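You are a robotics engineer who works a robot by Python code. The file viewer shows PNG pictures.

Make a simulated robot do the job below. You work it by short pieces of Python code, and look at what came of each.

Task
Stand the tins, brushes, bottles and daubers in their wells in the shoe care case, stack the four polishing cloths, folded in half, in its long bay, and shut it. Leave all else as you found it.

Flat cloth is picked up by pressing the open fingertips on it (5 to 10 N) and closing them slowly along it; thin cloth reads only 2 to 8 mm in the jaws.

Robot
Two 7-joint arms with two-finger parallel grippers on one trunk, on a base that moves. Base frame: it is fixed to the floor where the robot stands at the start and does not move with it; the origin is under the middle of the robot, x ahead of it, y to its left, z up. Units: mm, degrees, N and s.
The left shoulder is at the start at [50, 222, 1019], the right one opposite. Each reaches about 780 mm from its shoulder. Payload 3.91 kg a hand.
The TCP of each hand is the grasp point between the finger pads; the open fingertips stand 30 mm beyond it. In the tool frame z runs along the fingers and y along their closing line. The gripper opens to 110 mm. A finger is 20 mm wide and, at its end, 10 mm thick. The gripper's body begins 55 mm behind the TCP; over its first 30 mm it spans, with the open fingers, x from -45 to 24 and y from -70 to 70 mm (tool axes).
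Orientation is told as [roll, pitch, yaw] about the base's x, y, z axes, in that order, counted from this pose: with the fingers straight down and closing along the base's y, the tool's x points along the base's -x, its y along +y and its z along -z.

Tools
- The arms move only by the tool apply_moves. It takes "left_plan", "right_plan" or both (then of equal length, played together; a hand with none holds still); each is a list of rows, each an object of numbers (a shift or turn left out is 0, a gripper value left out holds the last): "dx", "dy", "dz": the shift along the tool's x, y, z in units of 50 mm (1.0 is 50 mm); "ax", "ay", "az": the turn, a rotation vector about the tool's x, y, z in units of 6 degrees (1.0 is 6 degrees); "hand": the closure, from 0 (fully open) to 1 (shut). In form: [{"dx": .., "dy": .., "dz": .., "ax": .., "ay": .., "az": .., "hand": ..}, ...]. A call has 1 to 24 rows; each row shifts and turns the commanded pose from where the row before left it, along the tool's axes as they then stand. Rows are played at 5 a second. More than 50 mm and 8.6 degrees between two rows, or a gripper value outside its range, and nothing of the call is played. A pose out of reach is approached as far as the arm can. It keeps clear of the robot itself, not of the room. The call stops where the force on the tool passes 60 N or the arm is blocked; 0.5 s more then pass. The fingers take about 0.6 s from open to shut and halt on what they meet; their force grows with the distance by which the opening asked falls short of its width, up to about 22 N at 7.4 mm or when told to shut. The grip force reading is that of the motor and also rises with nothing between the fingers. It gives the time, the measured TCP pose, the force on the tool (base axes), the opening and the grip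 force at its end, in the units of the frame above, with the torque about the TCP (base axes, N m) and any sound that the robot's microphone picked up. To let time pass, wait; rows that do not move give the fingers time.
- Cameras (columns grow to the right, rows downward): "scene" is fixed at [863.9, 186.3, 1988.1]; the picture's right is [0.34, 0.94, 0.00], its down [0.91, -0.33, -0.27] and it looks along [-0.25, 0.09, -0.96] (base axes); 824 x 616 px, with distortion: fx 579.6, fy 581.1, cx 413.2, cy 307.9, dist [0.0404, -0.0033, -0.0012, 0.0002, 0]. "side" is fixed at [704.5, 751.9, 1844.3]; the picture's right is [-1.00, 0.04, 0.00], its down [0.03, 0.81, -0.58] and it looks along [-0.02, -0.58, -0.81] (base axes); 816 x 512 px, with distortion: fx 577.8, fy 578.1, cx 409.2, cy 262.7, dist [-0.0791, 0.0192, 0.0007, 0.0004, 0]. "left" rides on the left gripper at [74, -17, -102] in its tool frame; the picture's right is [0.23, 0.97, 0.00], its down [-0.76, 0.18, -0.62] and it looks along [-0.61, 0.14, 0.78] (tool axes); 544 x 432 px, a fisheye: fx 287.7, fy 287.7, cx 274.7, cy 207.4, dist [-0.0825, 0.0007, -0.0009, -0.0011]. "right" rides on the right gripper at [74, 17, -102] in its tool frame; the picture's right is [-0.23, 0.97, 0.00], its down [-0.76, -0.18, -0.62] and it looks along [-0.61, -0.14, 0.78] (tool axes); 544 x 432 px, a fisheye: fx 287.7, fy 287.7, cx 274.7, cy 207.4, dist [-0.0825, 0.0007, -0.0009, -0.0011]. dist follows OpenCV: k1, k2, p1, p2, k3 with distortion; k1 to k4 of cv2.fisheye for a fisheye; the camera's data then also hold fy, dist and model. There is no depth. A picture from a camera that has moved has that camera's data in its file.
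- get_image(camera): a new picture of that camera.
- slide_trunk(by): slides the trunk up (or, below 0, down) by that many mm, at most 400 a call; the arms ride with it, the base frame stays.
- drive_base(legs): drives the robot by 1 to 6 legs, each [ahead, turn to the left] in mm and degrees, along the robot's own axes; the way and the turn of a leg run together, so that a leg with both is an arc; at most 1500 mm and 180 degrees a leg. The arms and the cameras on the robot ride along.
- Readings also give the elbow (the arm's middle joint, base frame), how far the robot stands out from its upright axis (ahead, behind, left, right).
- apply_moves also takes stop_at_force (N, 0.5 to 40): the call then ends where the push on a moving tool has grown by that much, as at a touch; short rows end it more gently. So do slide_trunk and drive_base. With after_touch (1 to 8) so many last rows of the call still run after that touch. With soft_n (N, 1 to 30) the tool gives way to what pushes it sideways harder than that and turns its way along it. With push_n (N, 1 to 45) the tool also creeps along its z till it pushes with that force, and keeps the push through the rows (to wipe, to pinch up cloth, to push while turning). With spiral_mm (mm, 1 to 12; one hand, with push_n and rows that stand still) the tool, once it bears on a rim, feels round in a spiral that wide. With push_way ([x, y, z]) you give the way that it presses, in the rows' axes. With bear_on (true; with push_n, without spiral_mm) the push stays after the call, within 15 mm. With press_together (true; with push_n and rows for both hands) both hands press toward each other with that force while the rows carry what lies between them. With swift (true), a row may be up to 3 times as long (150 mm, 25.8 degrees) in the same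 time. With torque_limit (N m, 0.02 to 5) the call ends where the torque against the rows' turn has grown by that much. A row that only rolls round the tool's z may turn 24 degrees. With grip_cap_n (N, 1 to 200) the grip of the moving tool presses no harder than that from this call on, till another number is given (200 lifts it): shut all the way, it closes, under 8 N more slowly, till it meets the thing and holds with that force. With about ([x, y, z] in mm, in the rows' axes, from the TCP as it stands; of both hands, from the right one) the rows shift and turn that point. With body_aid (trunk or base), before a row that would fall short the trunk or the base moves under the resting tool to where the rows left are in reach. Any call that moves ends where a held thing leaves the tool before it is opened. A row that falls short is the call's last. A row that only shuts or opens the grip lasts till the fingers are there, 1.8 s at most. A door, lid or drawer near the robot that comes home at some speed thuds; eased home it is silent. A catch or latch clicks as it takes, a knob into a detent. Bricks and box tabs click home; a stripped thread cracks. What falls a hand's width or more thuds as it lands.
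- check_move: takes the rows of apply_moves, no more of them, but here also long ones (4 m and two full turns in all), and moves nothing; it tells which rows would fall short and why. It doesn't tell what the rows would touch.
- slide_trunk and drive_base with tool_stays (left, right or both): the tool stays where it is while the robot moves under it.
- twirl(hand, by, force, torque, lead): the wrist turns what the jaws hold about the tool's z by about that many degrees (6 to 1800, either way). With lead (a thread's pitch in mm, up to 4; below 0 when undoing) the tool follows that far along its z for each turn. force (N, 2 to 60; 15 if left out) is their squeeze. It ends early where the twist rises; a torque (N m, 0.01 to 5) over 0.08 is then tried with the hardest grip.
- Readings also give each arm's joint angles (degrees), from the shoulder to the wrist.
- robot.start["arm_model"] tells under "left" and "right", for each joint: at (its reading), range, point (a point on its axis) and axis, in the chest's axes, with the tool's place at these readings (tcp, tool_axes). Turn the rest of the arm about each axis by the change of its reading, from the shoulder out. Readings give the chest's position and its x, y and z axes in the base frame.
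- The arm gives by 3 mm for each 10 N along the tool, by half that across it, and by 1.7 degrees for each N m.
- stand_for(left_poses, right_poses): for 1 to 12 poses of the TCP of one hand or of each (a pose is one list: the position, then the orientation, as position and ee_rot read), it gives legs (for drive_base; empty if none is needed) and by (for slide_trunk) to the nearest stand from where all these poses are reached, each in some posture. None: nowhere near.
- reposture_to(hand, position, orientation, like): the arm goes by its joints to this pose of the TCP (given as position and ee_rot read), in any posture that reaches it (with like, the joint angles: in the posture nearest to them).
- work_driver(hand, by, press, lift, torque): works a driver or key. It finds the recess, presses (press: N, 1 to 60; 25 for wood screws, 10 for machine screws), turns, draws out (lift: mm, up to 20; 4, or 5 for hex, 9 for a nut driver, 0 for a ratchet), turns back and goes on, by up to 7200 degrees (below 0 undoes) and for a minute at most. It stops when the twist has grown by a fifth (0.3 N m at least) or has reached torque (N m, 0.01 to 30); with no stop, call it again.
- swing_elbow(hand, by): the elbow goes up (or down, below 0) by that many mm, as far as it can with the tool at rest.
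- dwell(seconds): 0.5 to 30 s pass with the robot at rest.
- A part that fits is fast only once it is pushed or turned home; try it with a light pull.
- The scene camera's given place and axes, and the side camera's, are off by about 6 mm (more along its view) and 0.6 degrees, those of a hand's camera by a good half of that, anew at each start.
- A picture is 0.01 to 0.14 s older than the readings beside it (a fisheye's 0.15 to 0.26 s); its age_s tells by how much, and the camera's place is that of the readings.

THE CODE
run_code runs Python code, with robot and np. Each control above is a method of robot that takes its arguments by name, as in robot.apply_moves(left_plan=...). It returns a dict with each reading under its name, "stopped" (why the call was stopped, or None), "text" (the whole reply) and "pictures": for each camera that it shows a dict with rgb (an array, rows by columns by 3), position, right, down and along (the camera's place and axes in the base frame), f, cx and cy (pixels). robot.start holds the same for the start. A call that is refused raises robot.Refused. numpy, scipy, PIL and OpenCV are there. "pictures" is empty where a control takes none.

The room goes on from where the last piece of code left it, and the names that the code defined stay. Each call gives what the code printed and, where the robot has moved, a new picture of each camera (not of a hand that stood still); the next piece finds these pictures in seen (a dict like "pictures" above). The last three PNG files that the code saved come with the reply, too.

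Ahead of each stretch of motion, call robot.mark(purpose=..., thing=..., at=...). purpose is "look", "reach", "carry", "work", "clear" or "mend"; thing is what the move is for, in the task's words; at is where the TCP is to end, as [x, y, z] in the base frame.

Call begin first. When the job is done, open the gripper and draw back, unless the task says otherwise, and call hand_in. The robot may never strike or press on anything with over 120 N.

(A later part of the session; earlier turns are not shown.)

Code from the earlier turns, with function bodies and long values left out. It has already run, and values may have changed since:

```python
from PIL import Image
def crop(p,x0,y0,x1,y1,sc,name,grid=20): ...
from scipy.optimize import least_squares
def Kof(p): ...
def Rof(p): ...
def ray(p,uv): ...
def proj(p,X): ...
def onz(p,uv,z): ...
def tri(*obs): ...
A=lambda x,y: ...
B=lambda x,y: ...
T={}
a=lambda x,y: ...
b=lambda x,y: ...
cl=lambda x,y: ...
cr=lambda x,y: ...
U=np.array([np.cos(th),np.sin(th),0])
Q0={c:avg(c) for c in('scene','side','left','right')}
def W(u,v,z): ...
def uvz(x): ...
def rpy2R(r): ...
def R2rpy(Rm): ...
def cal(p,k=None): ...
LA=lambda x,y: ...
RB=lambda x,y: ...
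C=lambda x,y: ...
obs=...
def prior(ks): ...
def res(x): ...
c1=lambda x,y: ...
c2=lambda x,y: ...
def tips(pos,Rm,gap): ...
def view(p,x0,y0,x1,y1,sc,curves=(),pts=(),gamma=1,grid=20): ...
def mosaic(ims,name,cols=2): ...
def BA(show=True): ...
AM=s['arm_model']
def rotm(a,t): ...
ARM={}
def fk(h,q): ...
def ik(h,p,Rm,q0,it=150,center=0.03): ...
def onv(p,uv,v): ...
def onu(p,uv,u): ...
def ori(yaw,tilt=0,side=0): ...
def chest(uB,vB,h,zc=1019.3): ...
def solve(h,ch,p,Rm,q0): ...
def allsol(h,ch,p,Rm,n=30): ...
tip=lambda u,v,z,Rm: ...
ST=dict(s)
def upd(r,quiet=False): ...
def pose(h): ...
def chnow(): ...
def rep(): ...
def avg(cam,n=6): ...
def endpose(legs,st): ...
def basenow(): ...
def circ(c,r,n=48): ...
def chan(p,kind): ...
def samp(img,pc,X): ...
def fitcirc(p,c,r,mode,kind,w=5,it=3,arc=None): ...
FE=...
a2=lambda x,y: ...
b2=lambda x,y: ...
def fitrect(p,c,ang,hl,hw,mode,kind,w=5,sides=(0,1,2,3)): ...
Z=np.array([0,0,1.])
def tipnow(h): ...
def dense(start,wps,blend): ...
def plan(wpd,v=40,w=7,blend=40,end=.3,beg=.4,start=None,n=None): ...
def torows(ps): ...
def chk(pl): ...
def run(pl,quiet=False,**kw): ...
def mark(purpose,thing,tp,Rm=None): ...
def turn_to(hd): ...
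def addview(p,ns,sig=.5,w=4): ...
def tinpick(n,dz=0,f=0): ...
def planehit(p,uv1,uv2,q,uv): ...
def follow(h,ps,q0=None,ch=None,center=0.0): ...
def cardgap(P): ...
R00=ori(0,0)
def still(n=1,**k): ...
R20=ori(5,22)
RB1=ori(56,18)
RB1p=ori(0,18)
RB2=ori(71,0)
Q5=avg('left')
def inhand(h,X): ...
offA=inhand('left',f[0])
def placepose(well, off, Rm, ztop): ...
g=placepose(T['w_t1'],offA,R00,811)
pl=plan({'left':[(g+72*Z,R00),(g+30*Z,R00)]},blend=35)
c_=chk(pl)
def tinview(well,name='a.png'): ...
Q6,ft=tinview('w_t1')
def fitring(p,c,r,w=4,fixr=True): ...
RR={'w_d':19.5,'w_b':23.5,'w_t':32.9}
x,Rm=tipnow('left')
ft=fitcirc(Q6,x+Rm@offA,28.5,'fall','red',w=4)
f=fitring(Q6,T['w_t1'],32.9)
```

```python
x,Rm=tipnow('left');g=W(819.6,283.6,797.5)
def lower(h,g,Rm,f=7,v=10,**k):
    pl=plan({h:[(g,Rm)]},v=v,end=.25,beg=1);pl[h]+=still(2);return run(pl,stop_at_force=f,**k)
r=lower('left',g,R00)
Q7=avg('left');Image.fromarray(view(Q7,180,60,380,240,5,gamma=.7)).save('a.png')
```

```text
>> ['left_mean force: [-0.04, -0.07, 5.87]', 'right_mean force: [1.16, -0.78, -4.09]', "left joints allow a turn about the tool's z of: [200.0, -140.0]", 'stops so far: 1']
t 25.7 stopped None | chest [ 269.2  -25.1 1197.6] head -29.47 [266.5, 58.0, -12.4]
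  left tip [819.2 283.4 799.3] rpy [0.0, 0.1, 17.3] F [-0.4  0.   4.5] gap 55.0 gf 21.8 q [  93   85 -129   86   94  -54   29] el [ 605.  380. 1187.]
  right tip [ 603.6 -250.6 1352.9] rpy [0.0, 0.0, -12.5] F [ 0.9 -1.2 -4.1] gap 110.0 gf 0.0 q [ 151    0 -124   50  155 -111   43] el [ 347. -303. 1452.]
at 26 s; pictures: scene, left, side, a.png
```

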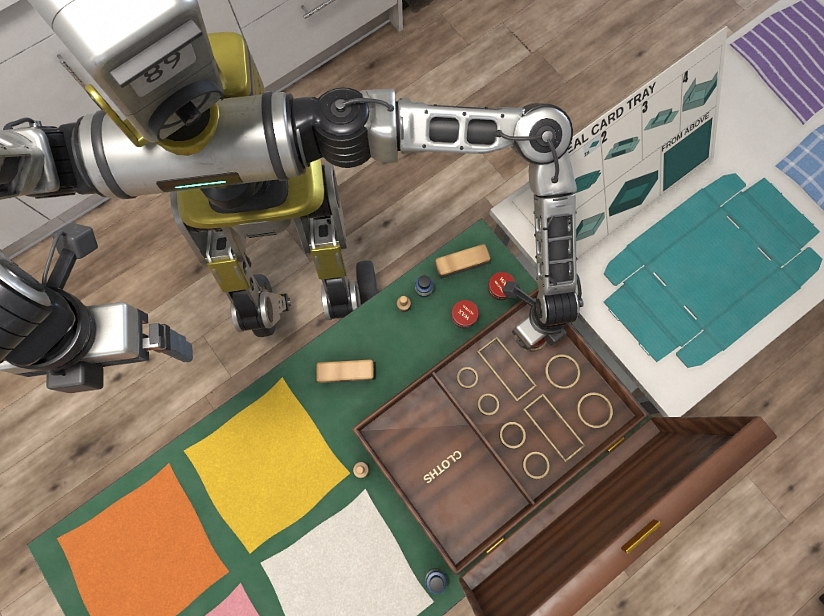

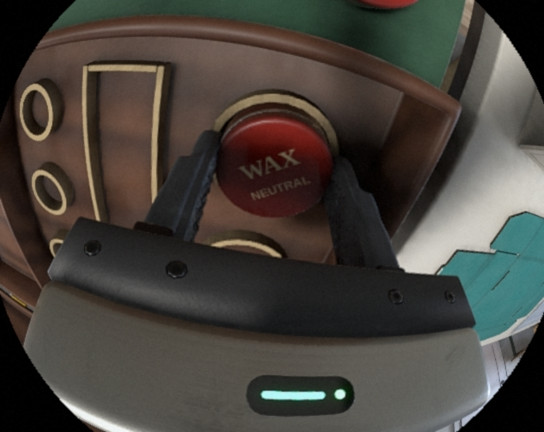

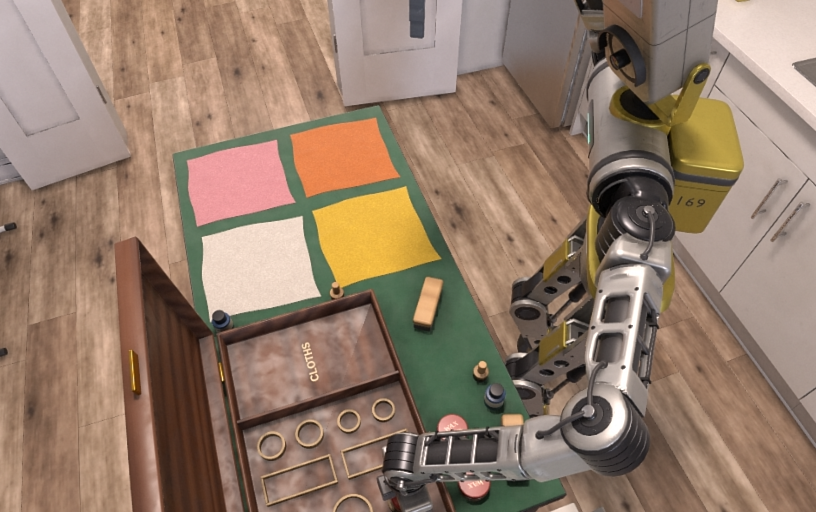

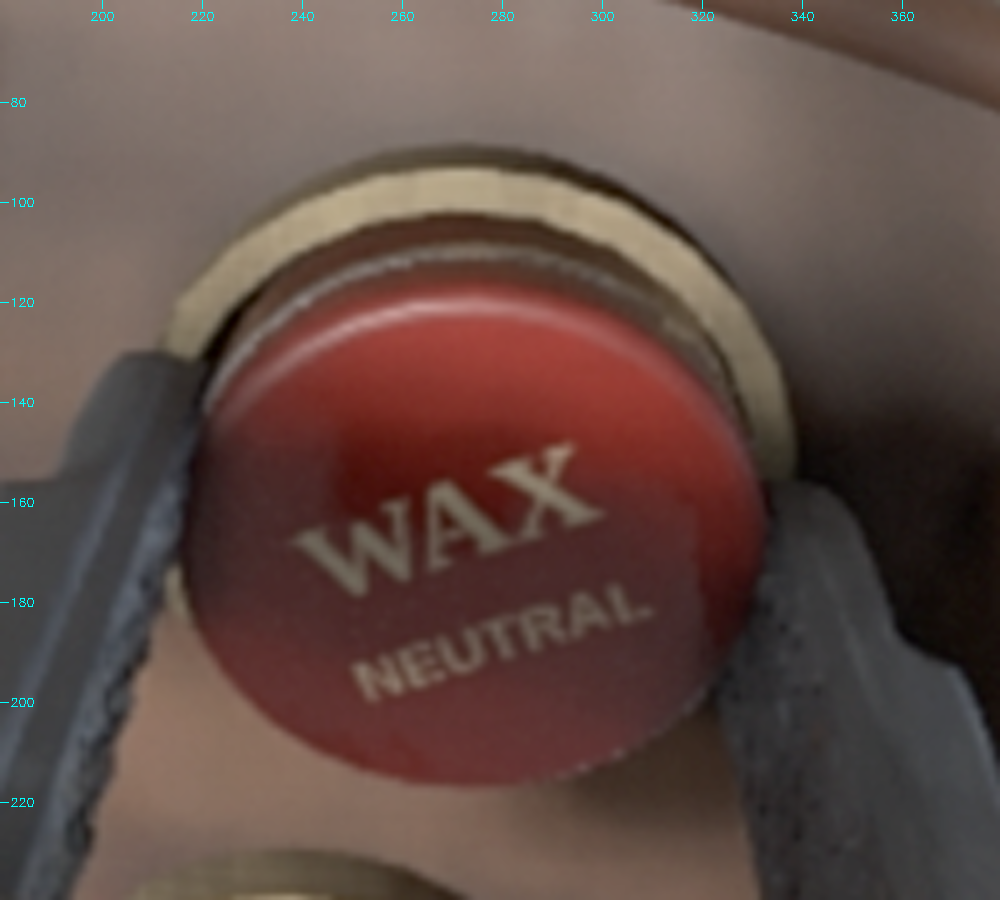

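```python
def G(gap): return float(np.clip(1-gap/110,0,1))
def release_and_pick(h,cmd,opengap,up,thing0,thing,g,Rm,pregap,over=55,via=(),close=True,updir=None,**k):
    x,Ra=cmd
    mark('clear',thing0,x+up*Z,Ra)
    run({h:still(1,hand=G(opengap))},True)
    mark('reach',thing,g,Rm)
    wps=[(x+up*(Z if updir is None else updir),Ra,opengap)]+list(via)+[(g+over*Z,Rm,pregap),(g,Rm,pregap)]
    pl=plan({h:wps},start={h:cmd},blend=30,**k);c_=chk(pl)
    if 'short' in c_: print(c_);return pl
    if close: pl[h]+=still(1,hand=1.)
    run(pl);return pl
R10=ori(0,10)
gB=np.r_[T['tinB'][:2],792.5]+3*U
pl=release_and_pick('left',(g,R00),70,62,'tin','tin',gB,R10,74,over=62)
Q8=avg('left');f=fitcirc(Q8,T['tinB'],28.5,'fall','red');offB=inhand('left',f[0]);print(uvz(f[0]),np.round(f[1:],2),offB,inhand('left',T['tinB']))
```

```text
>> ['left_mean force: [0.12, -0.32, 2.79]', 'right_mean force: [1.2, -0.83, -4.1]', "left joints allow a turn about the tool's z of: [200.0, -140.0]", 'stops so far: 1']
  >> ["left joints allow a turn about the tool's z of: [250.0, -90.0]", 'stops so far: 1']
t 29.4 stopped None | chest [ 269.6  -25.  1197.6] head -29.47 [266.5, 58.0, -12.4]
  left tip [703.3 198.7 792.6] rpy [0.2, -9.9, 17.2] F [-1.4 -0.7  0.7] gap 55.0 gf 21.5 q [  87   93 -131  124   50  -52   76] el [ 567.  405. 1185.]
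  right tip [ 603.9 -250.5 1352.9] rpy [0.0, 0.0, -12.5] F [ 0.5 -1.2 -4. ] gap 110.0 gf 0.0 q [ 151    0 -124   50  155 -111   43] el [ 347. -303. 1452.]
[700.  198.5 802.9] [30.   0.8  0.7] [  1.5  -0.1 -10.6] [  1.1   1.  -10.5]
at 29 s; pictures: scene, left, side
```

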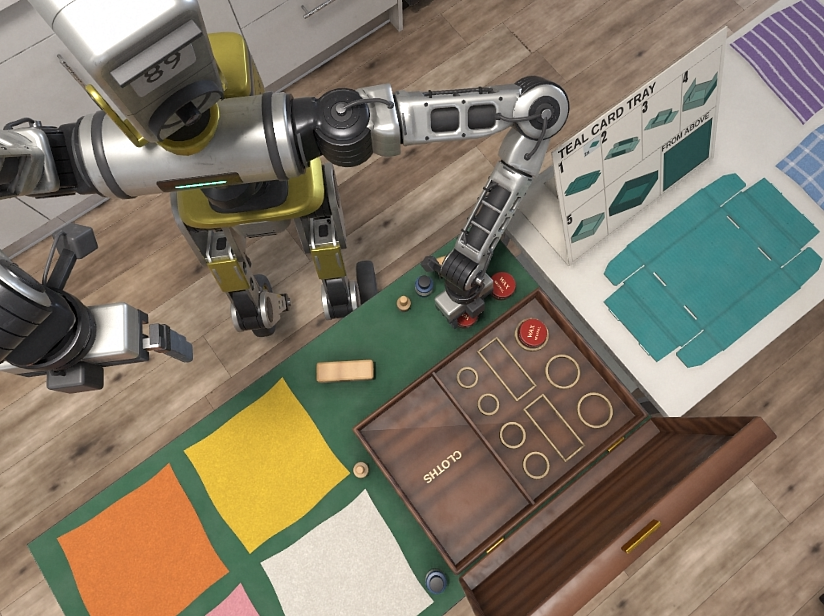

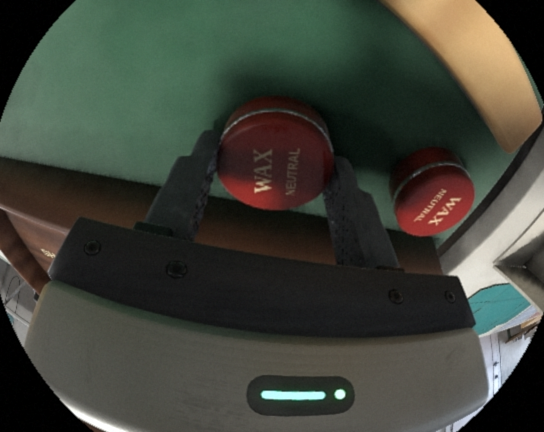

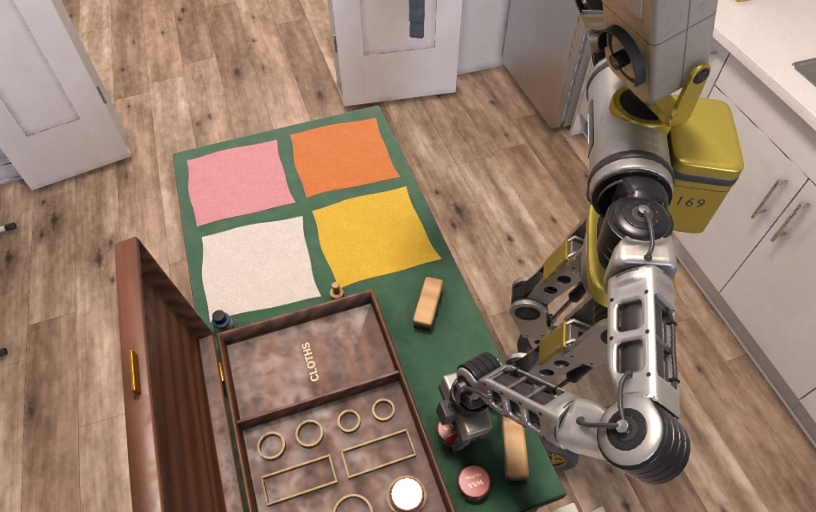

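```python
def carry(h,thing,g,Rm,zc,hover=24,via=(),**k):
    x,Ra=tipnow(h);mark('carry',thing,g,Rm)
    pl=plan({h:[(np.r_[x[:2],zc],Ra)]+list(via)+[(np.r_[g[:2],zc],Rm),(g+hover*Z,Rm)]},blend=k.pop('blend',30),**k);c_=chk(pl)
    if 'short' in c_: print(c_);return None
    return run(pl)
offB=np.array([1.1,0,-10.5]);g=placepose(T['w_t2'],offB,R10,810.9)
carry('left','tin',g,R10,866)
def ringcheck(h,n,off,z=795):
    p=avg(h);x,Rm=tipnow(h);X=x+Rm@off;f=fitring(p,np.r_[T[n][:2],z],RR[n[:3]])
    print('held',uvz(X),'well',uvz(T[n]),'seen',None if f is None else (uvz(f[0]),np.round(f[2:],2)));return p,X,f
p,X,f=ringcheck('left','w_t2',offB)
Image.fromarray(view(p,150,30,400,240,4,[circ(X,28.5),circ(np.r_[X[:2],795],32.9)],gamma=.7)).save('a.png')
```

```text
>> ["left joints allow a turn about the tool's z of: [190.0, -150.0]", 'stops so far: 1']
t 31.9 stopped None | chest [ 269.5  -25.  1198.3] head -29.47 [266.5, 58.0, -12.4]
  left tip [920.8 283.7 825. ] rpy [0.0, -10.1, 17.1] F [-0.5  0.8  0.8] gap 55.0 gf 22.2 q [  80   77 -109   69   95  -52   22] el [ 636.  352. 1176.]
  right tip [ 603.9 -250.4 1353. ] rpy [0.0, 0.0, -12.5] F [ 0.8  0.1 -2.8] gap 110.0 gf 0.0 q [ 151    0 -124   50  155 -111   43] el [ 346. -304. 1453.]
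held [917.9 283.7 835.1] well [917.6 283.2 797.2] seen (array([918.7, 283. , 795. ]), array([0.6, 0.1]))
at 32 s; pictures: scene, left, side, a.png
```

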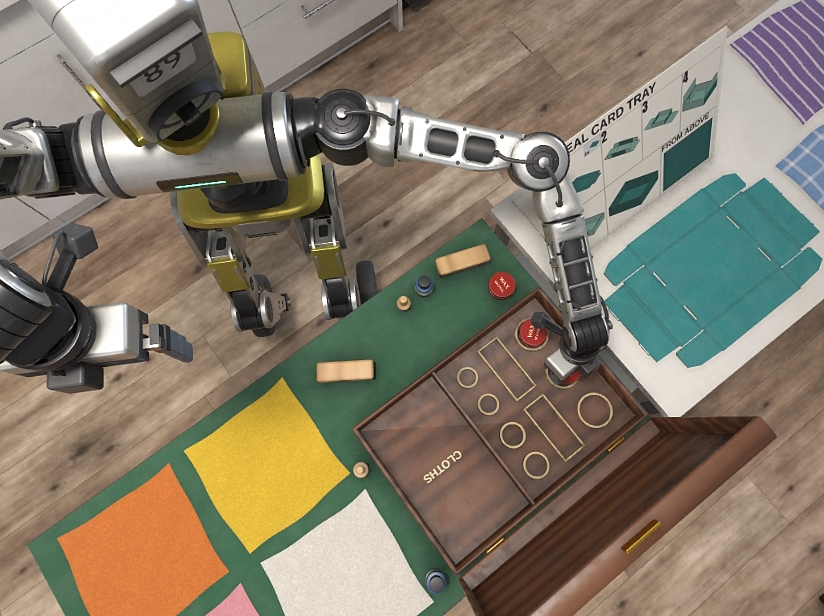

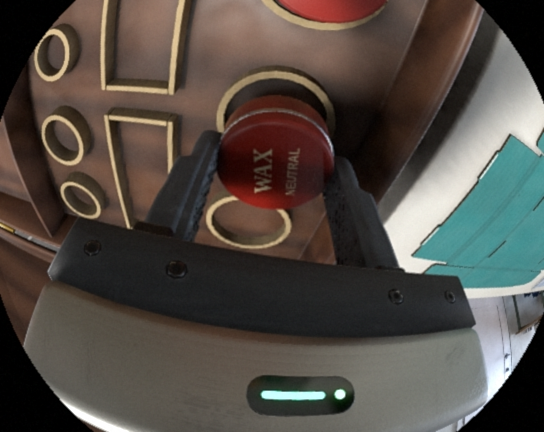

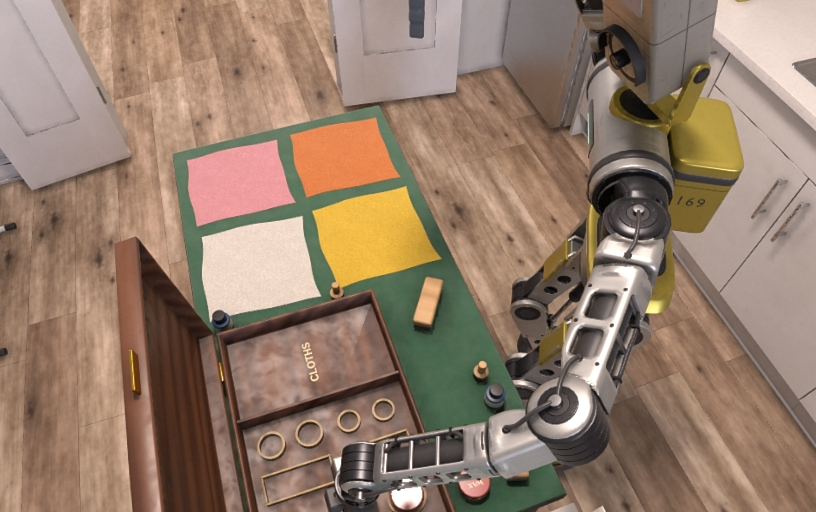

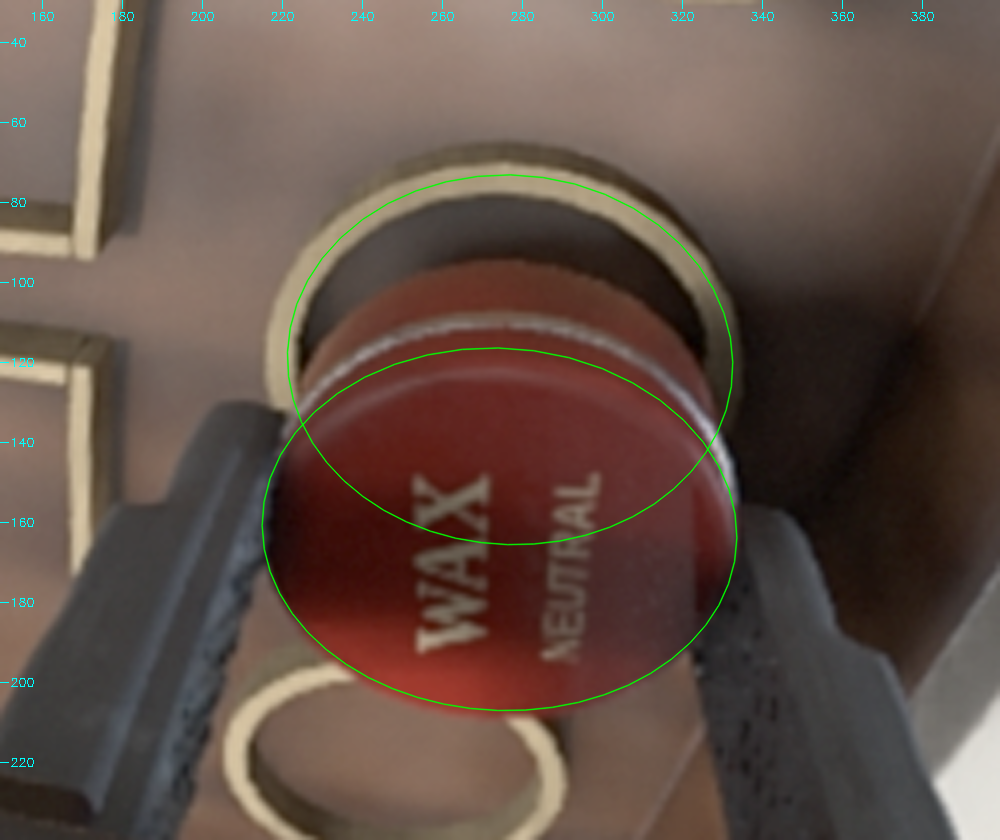

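```python
def seat(h,off,well,Rm,zpick,press=1.2):
    g=placepose(well,off,Rm,0);g[2]=zpick+8-press
    r=lower(h,g,Rm);x,_=tipnow(h);ok=x[2]<zpick+8+1.6
    print('seated' if ok else 'NOT SEATED',round(x[2]-zpick,1))
    return ok,((g,Rm) if not r['stopped'] else tipnow(h))
ok,cmd=seat('left',offB,(T['w_t2']+f[0])/2,R10,792.6)
R22=ori(5,22)
if ok:
    gC=np.r_[T['tinC'][:2],794]+5*U
    pl=release_and_pick('left',cmd,70,60,'tin','tin',gC,R22,74,over=62)
    Q9=avg('left');offC=inhand('left',T['tinC']);print(offC);offC[1]=0;x,Rm=tipnow('left');zp=x[2]
    Image.fromarray(view(Q9,150,30,400,240,4,[circ(x+Rm@offC,28.5)],gamma=.7)).save('a.png')
```

```text
>> ['left_mean force: [-0.71, -0.91, 3.3]', 'right_mean force: [0.74, 0.29, -2.76]', "left joints allow a turn about the tool's z of: [190.0, -150.0]", 'stops so far: 1']
t 33.6 stopped None | chest [ 269.4  -25.2 1198.3] head -29.47 [266.5, 58.0, -12.4]
  left tip [920.7 282.6 800.7] rpy [0.1, -10.0, 17.1] F [-0.7 -0.5  3.3] gap 55.0 gf 22.4 q [  76   74 -110   66   97  -48   21] el [ 643.  342. 1167.]
  right tip [ 603.7 -250.6 1352.9] rpy [0.0, 0.0, -12.5] F [ 0.8  0.1 -2.7] gap 110.0 gf 0.1 q [ 151    0 -124   50  155 -111   43] el [ 346. -304. 1453.]
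seated 8.1
  >> ['left_mean force: [-0.74, -0.48, 2.1]', 'right_mean force: [0.75, 0.29, -2.75]', "left joints allow a turn about the tool's z of: [190.0, -150.0]", 'stops so far: 1']
  >> ["left joints allow a turn about the tool's z of: [360.0, -140.0]", 'stops so far: 1']
t 37.5 stopped None | chest [ 269.6  -25.  1198.3] head -29.47 [266.5, 58.0, -12.4]
  left tip [704.6 300.6 794.4] rpy [0.0, -21.9, 21.8] F [-0.6 -0.7 -0.4] gap 55.4 gf 22.2 q [  86  114 -134  122   34  -39   72] el [ 466.  439. 1192.]
  right tip [ 603.9 -250.5 1352.9] rpy [0.0, 0.0, -12.5] F [ 0.9 -0.8 -2.6] gap 110.0 gf 0.0 q [ 151    0 -124   50  155 -111   43] el [ 346. -304. 1453.]
[ 1.3  1.2 -9.7]
at 38 s; pictures: scene, left, side, a.png
```

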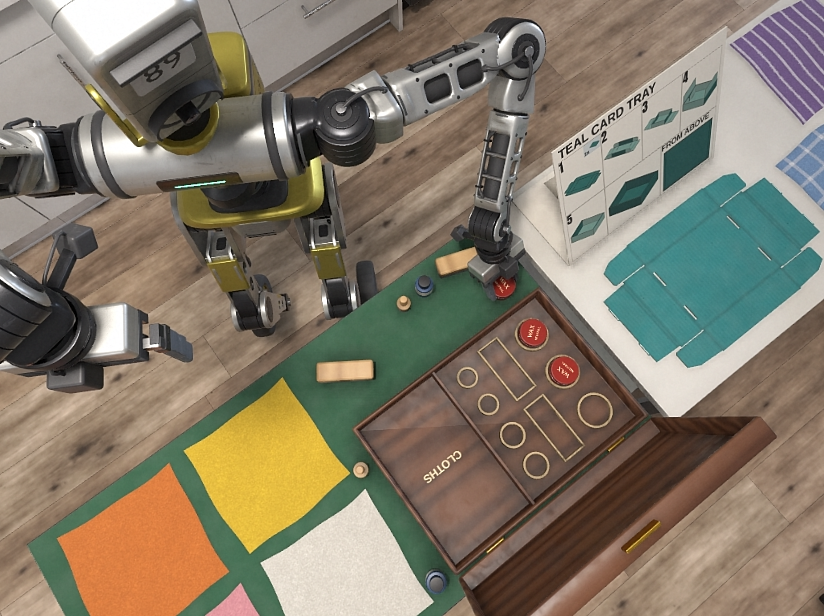

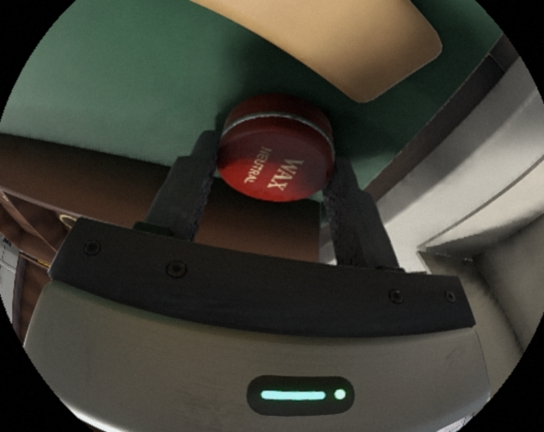

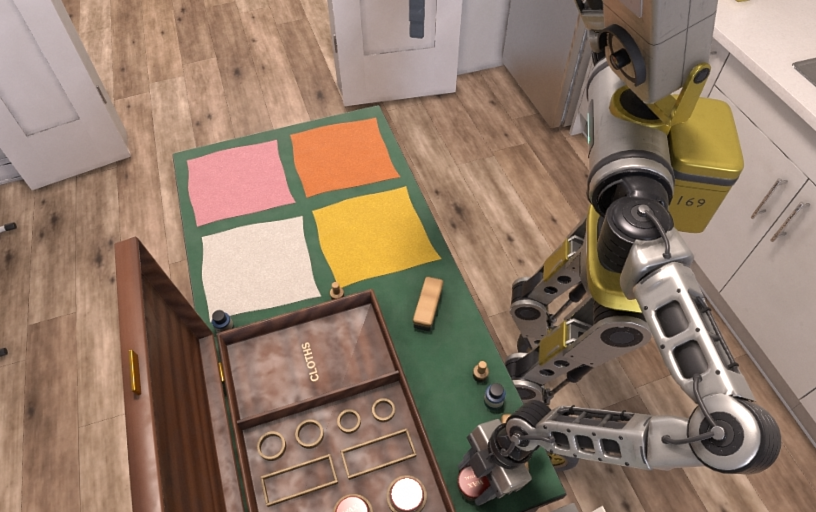

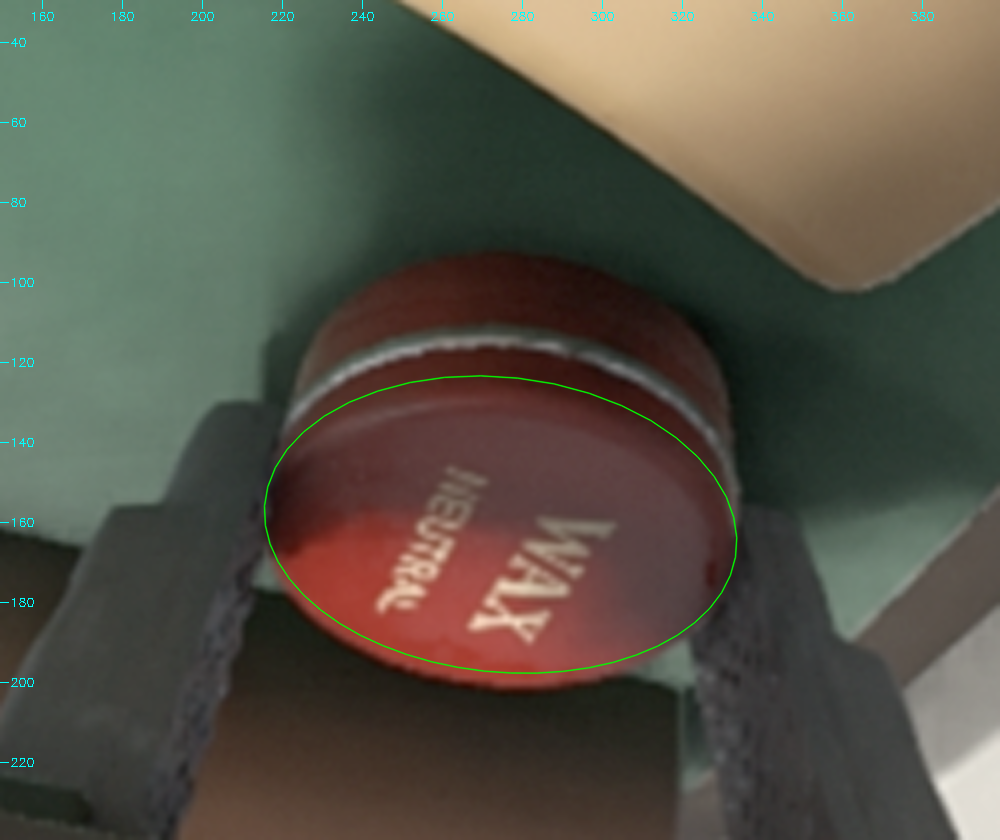

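```python
ims=[]
for p,n in((Q5,'tinA'),(Q8,'tinB'),(Q9,'tinC')):
    for z in(795,797,799):
        f=fitcirc(p,np.r_[T[n][:2],z],28.5,'ridge','g',w=4,arc=(120,240)); print(n,z,uvz(f[0]-T[n])[:2],np.round(f[1:],2))
    ims.append(view(p,200,80,350,230,4,[circ(np.r_[T[n][:2],z],28.5) for z in(776,803)],gamma=.6))
mosaic(ims,'a.png',2)
```

```text
tinA 795 [0.8 1. ] [28.8  0.9  0. ]
tinA 797 [-0.3  0.7] [28.3  0.9  0. ]
tinA 799 [-1.5  0.5] [27.8  0.9  0. ]
tinB 795 [ 1.3 -0.7] [28.8  1.   0. ]
tinB 797 [-0.4 -1. ] [28.2  1.   0. ]
tinB 799 [-1.9 -1.3] [27.8  1.   0. ]
tinC 795 [ 2.9 -0.3] [29.4  0.9  0. ]
tinC 797 [ 0.6 -0.9] [28.8  0.8  0. ]
tinC 799 [-1.7 -1.4] [28.1  0.8  0. ]
at 38 s; pictures: a.png
```

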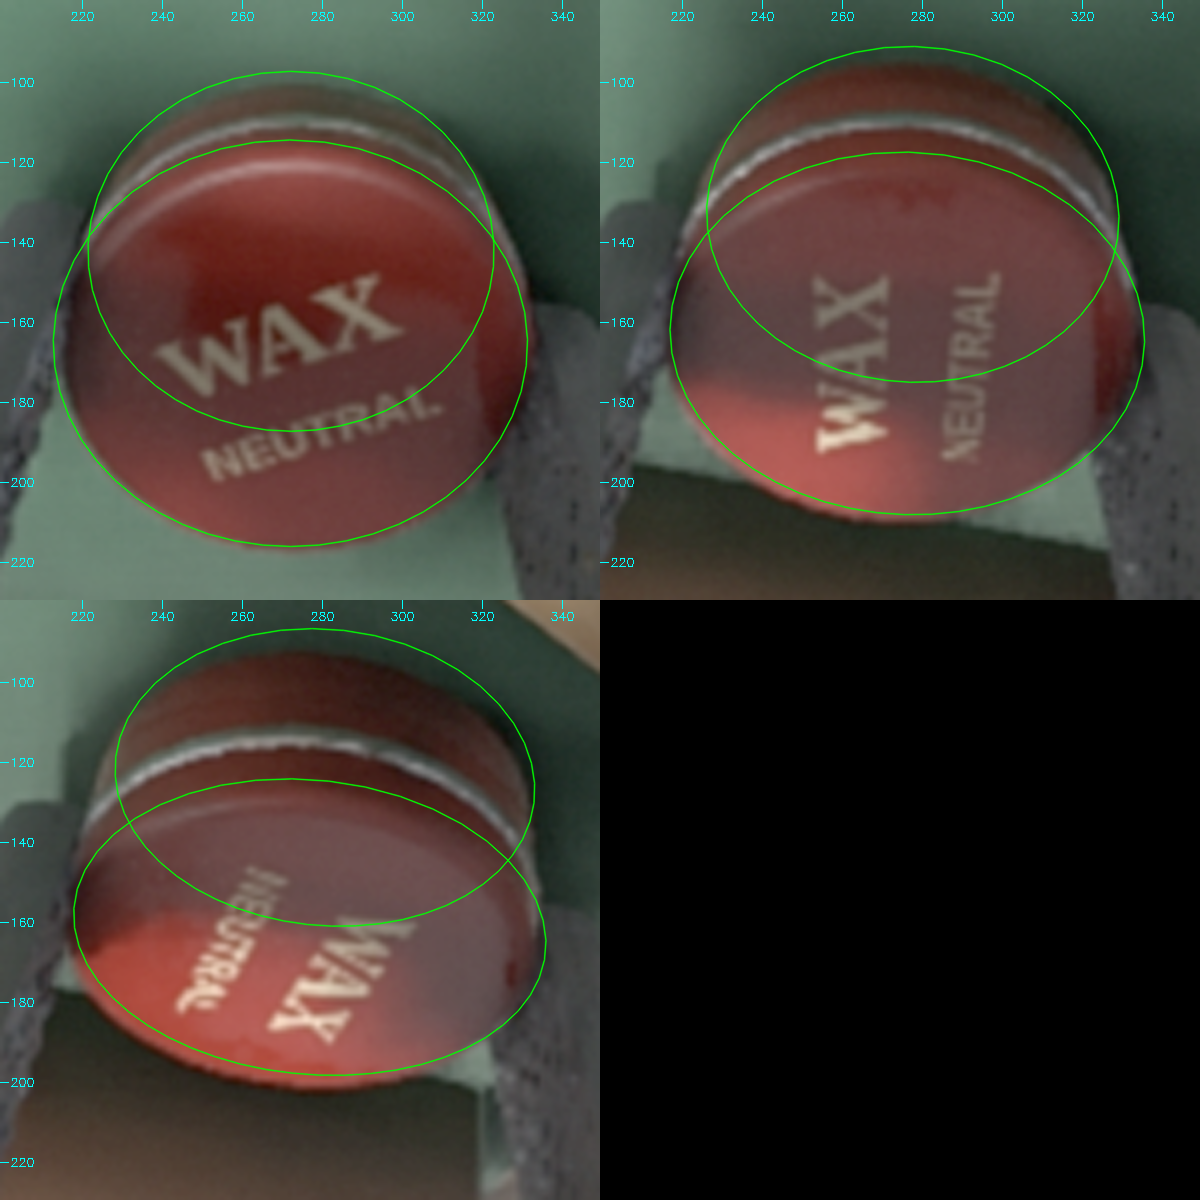

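```python
offC=inhand('left',T['tinC']+.5*U);offC[1]=0
g=placepose(T['w_t3'],offC,R22,810.9)
carry('left','tin',g,R22,868)
p,X,f=ringcheck('left','w_t3',offC,796)
Image.fromarray(view(p,150,20,400,230,4,[circ(X,28.5),circ(np.r_[X[:2],796],32.9)],gamma=.7)).save('a.png')
```

```text
>> ["left joints allow a turn about the tool's z of: [190.0, -150.0]", 'stops so far: 1']
t 40.5 stopped None | chest [ 269.6  -25.  1197.5] head -29.47 [266.5, 58.0, -12.4]
  left tip [1019.9  284.3  826.4] rpy [-0.1, -22.2, 22.2] F [-0.6 -1.3  0.5] gap 55.4 gf 22.0 q [  73   63 -103   44   99  -43   18] el [ 674.  296. 1148.]
  right tip [ 604.  -250.4 1352.9] rpy [0.0, 0.0, -12.5] F [-0.2 -0.  -2.8] gap 110.0 gf 0.0 q [ 151    0 -124   49  155 -111   43] el [ 347. -303. 1452.]
held [1015.6  283.9  834.9] well [1015.8  282.8  797.4] seen (array([1014.5,  281.7,  796. ]), array([0.6, 0.2]))
at 40 s; pictures: scene, left, side, a.png
```

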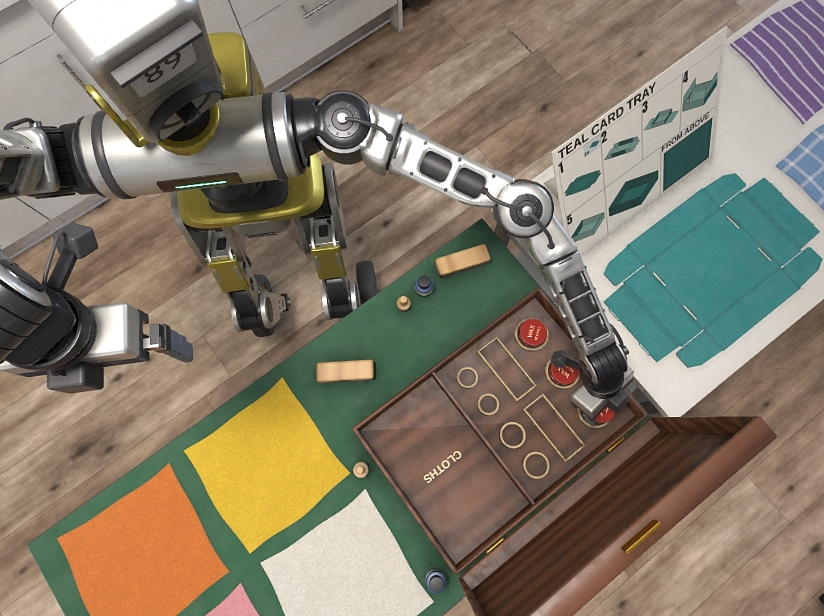

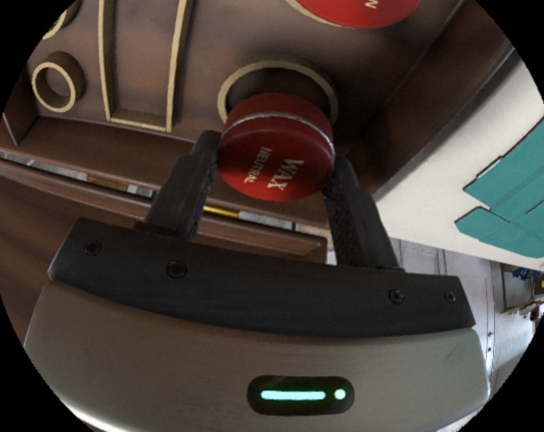

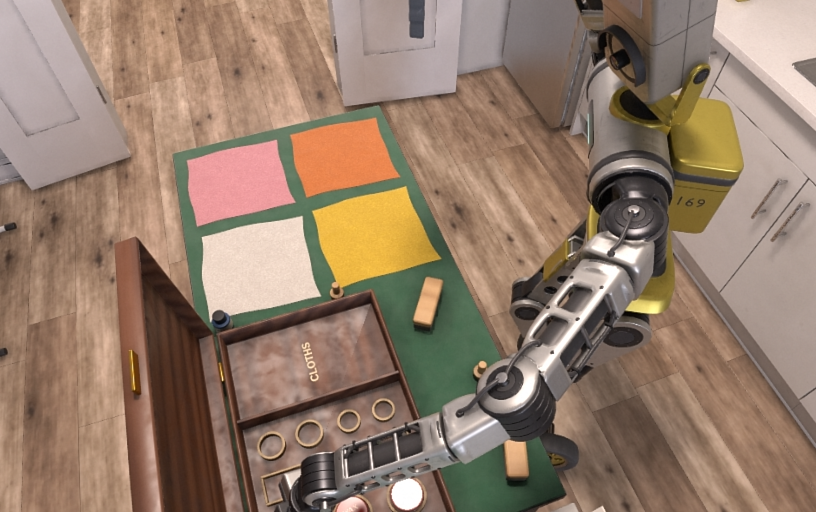

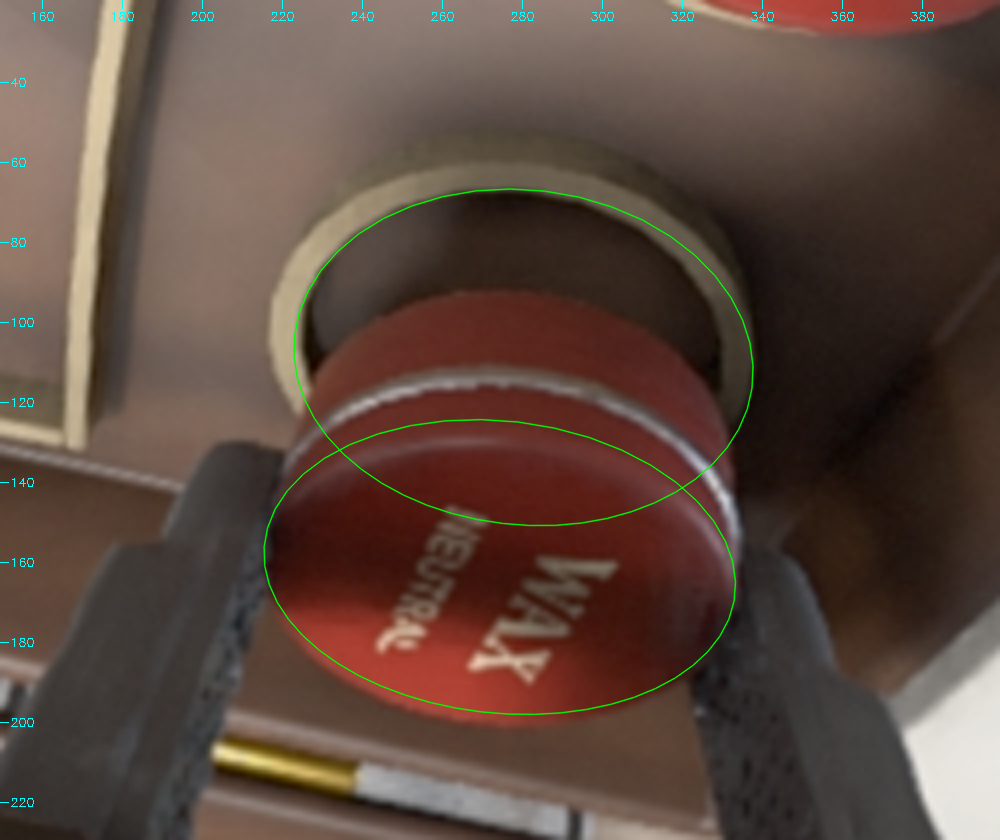

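```python
ok,cmd=seat('left',offC,W(1015.6,282.0,0),R22,zp)
RB1=ori(55.9,0)
if ok:
    g1=np.r_[T['br1'][:2],793]
    pl=release_and_pick('left',cmd,70,62,'tin','brush',g1+38*Z,RB1,62,over=45,close=False)
    Q10=avg('left');print(fitrect(Q10,T['br1']+1.5*Z,56,57.5,20,'fall','r'))
def rect(c,ang,hl,hw):
    a_=np.radians(ang+17);e1=np.array([np.cos(a_),np.sin(a_),0]);e2=np.array([-e1[1],e1[0],0])
    cs=[c+e1*hl*i+e2*hw*j for i,j in((1,1),(-1,1),(-1,-1),(1,-1),(1,1))]
    return np.vstack([np.linspace(p,q,12) for p,q in zip(cs[:-1],cs[1:])])
if ok: Image.fromarray(view(Q10,130,0,430,260,4,[rect(T['br1']+1.5*Z,56,57.5,20)],gamma=.8)).save('a.png')
```

```text
>> ['left_mean force: [-0.2, -0.6, 1.48]', 'right_mean force: [-0.18, -0.09, -2.61]', "left joints allow a turn about the tool's z of: [180.0, -160.0]", 'stops so far: 1']
t 42.2 stopped None | chest [ 269.5  -25.  1197.6] head -29.47 [266.5, 58.0, -12.4]
  left tip [1020.7  282.   802.1] rpy [0.2, -21.8, 22.1] F [-0.4 -0.5  1.5] gap 55.4 gf 21.7 q [  69   59 -102   38  102  -42   14] el [ 680.  281. 1132.]
  right tip [ 603.8 -250.5 1352.9] rpy [0.0, 0.0, -12.5] F [-0.2 -0.  -2.6] gap 110.0 gf 0.0 q [ 151    0 -124   50  155 -111   43] el [ 347. -303. 1452.]
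seated 7.8
  >> ['left_mean force: [-0.23, -0.73, 1.35]', 'right_mean force: [-0.17, -0.1, -2.61]', "left joints allow a turn about the tool's z of: [180.0, -160.0]", 'stops so far: 1']
  >> ["left joints allow a turn about the tool's z of: [340.0, -10.0]", 'stops so far: 1']
t 46.6 stopped None | chest [ 269.5  -25.1 1197.3] head -29.47 [266.5, 58.0, -12.4]
  left tip [647.9 -73.  832.5] rpy [0.1, 0.1, 72.7] F [0.4 0.1 0.7] gap 62.4 gf 0.0 q [  78   42 -106  116   71  -72  163] el [ 712.  193. 1145.]
  right tip [ 603.9 -250.9 1353. ] rpy [0.0, 0.0, -12.5] F [ 0.1 -0.6 -1.7] gap 110.0 gf 0.0 q [ 151    0 -124   49  155 -111   43] el [ 347. -303. 1452.]
(array([648. , -72. , 809.1]), np.float64(55.9), np.float64(58.7), np.float64(20.0), np.float64(0.01))
at 47 s; pictures: scene, left, side, a.png
```

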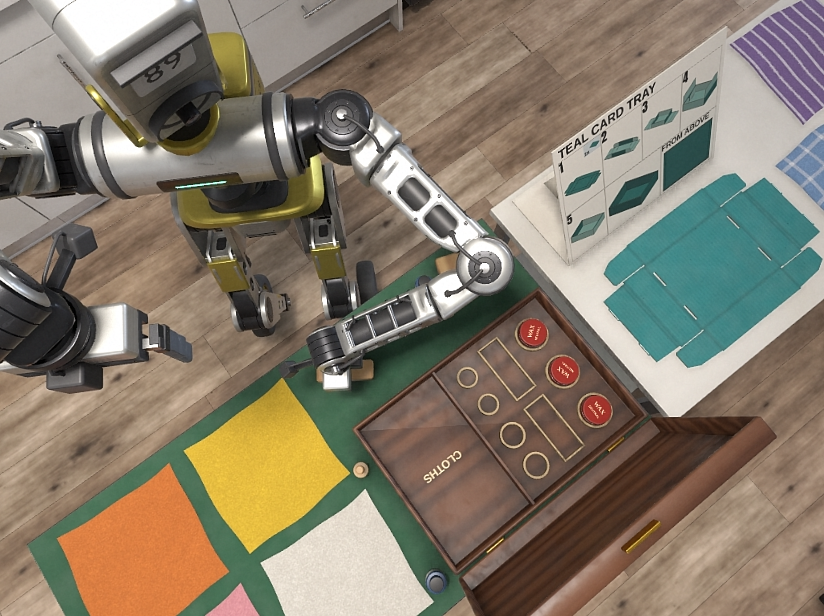

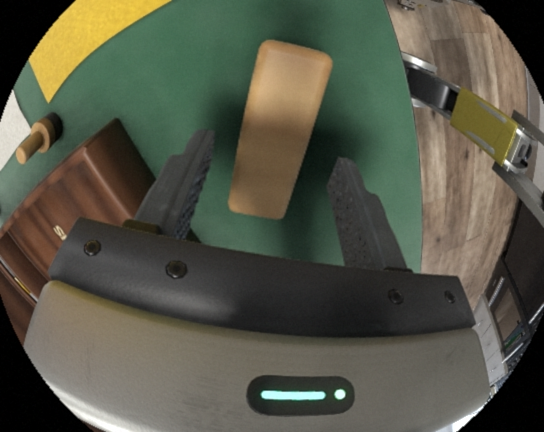

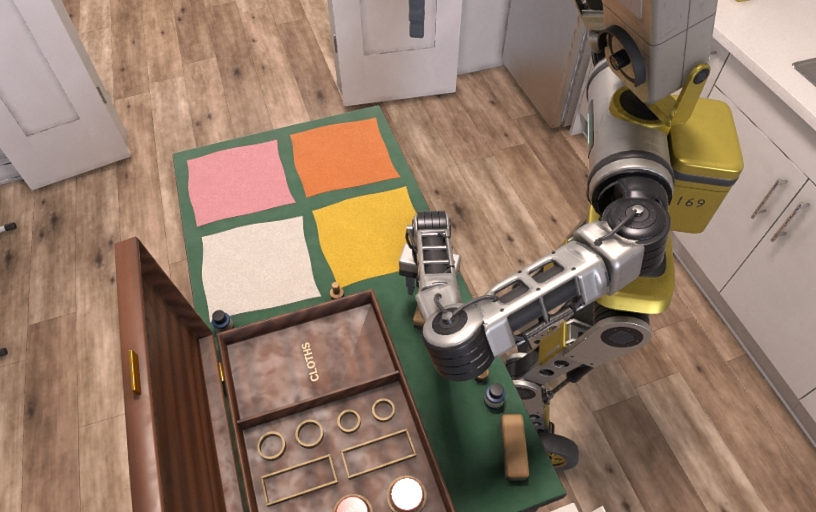

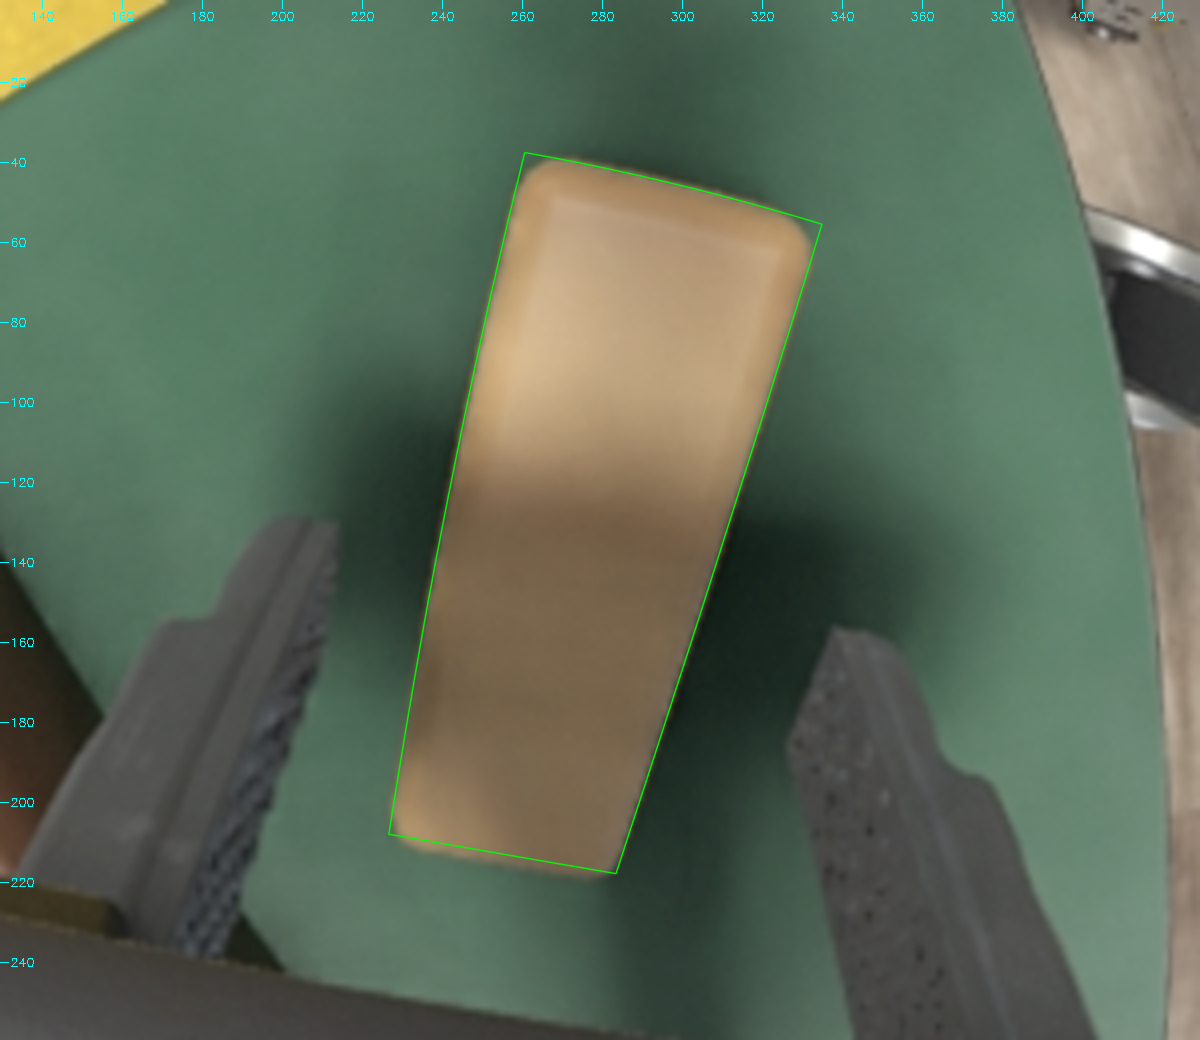

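```python
for n in('wr1','wr2'):
    ff=fitrect(Q0['scene'],T[n],0,62.6,24.5,'ridge','g');T[n]=W(*ff[0]);print(n,ff)
T['br1']=W(647.8,-72.5,808);g1=np.r_[T['br1'][:2],793]
mark('reach','brush',g1,RB1)
pl=plan({'left':[(g1,RB1)]},v=25);print(chk(pl));pl['left']+=still(1,hand=1.);run(pl)
off=inhand('left',T['br1']);off[1]=0;zp=tipnow('left')[0][2];print(off)
RBp=ori(-0.2,0);g=placepose(T['wr1'],off,RBp,816)
if 34<ST['left_finger_gap']<42:
    carry('left','brush',g,RBp,868)
    def rectcheck(n,off,ang=-.2):
        p=avg('left');x,Rm=tipnow('left');X=x+Rm@off
        print('held',uvz(X),fitrect(p,X+1*Z,ang,57.5,20,'fall','r',w=4));print('well',uvz(T[n]))
        Image.fromarray(view(p,150,0,400,260,4,[rect(X+Z,ang,57.5,20),rect(np.r_[X[:2],795],ang,62.6,24.5)],gamma=.7)).save('a.png');return p
    p=rectcheck('wr1',off)
```

```text
wr1 (array([843.4, 195.3, 797.6]), np.float64(-0.1), np.float64(62.6), np.float64(24.5), np.float64(0.02))
wr2 (array([991.7, 194.9, 797.6]), np.float64(-0.2), np.float64(62.6), np.float64(24.5), np.float64(0.01))
every row is in reach
  >> ["left joints allow a turn about the tool's z of: [340.0, -10.0]", 'stops so far: 1']
t 48.8 stopped None | chest [ 269.5  -25.  1198.4] head -29.47 [266.4, 58.0, -12.4]
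  left tip [647.3 -72.2 793. ] rpy [0.1, 0.1, 73.1] F [0.3 0.3 1.9] gap 39.4 gf 21.9 q [  74   40 -109  111   67  -68  163] el [ 709.  186. 1127.]
  right tip [ 603.8 -250.9 1353.1] rpy [0.0, 0.0, -12.5] F [ 0.1 -0.6 -1.7] gap 110.0 gf 0.0 q [ 151    0 -124   50  155 -111   43] el [ 346. -304. 1453.]
[ -0.   0. -15.]
  >> ["left joints allow a turn about the tool's z of: [210.0, -130.0]", 'stops so far: 1']
t 51.9 stopped None | chest [ 269.5  -25.  1196.8] head -29.47 [266.5, 58.0, -12.4]
  left tip [843.4 196.  825.8] rpy [0.4, -0.2, 16.7] F [ 0.3 -0.7  0.6] gap 39.4 gf 21.8 q [  84   76 -112   88   89  -62   41] el [ 639.  348. 1180.]
  right tip [ 603.9 -250.8 1353.1] rpy [0.0, 0.0, -12.4] F [ 1.1 -1.  -1.5] gap 110.0 gf 0.1 q [ 151    0 -124   49  155 -111   43] el [ 347. -303. 1452.]
held [843.4 195.9 840.8] (array([841.3, 195.9, 841.8]), np.float64(-0.5), np.float64(56.3), np.float64(20.3), np.float64(0.19))
well [843.4 195.3 797.6]
at 52 s; pictures: scene, left, side, a.png
```

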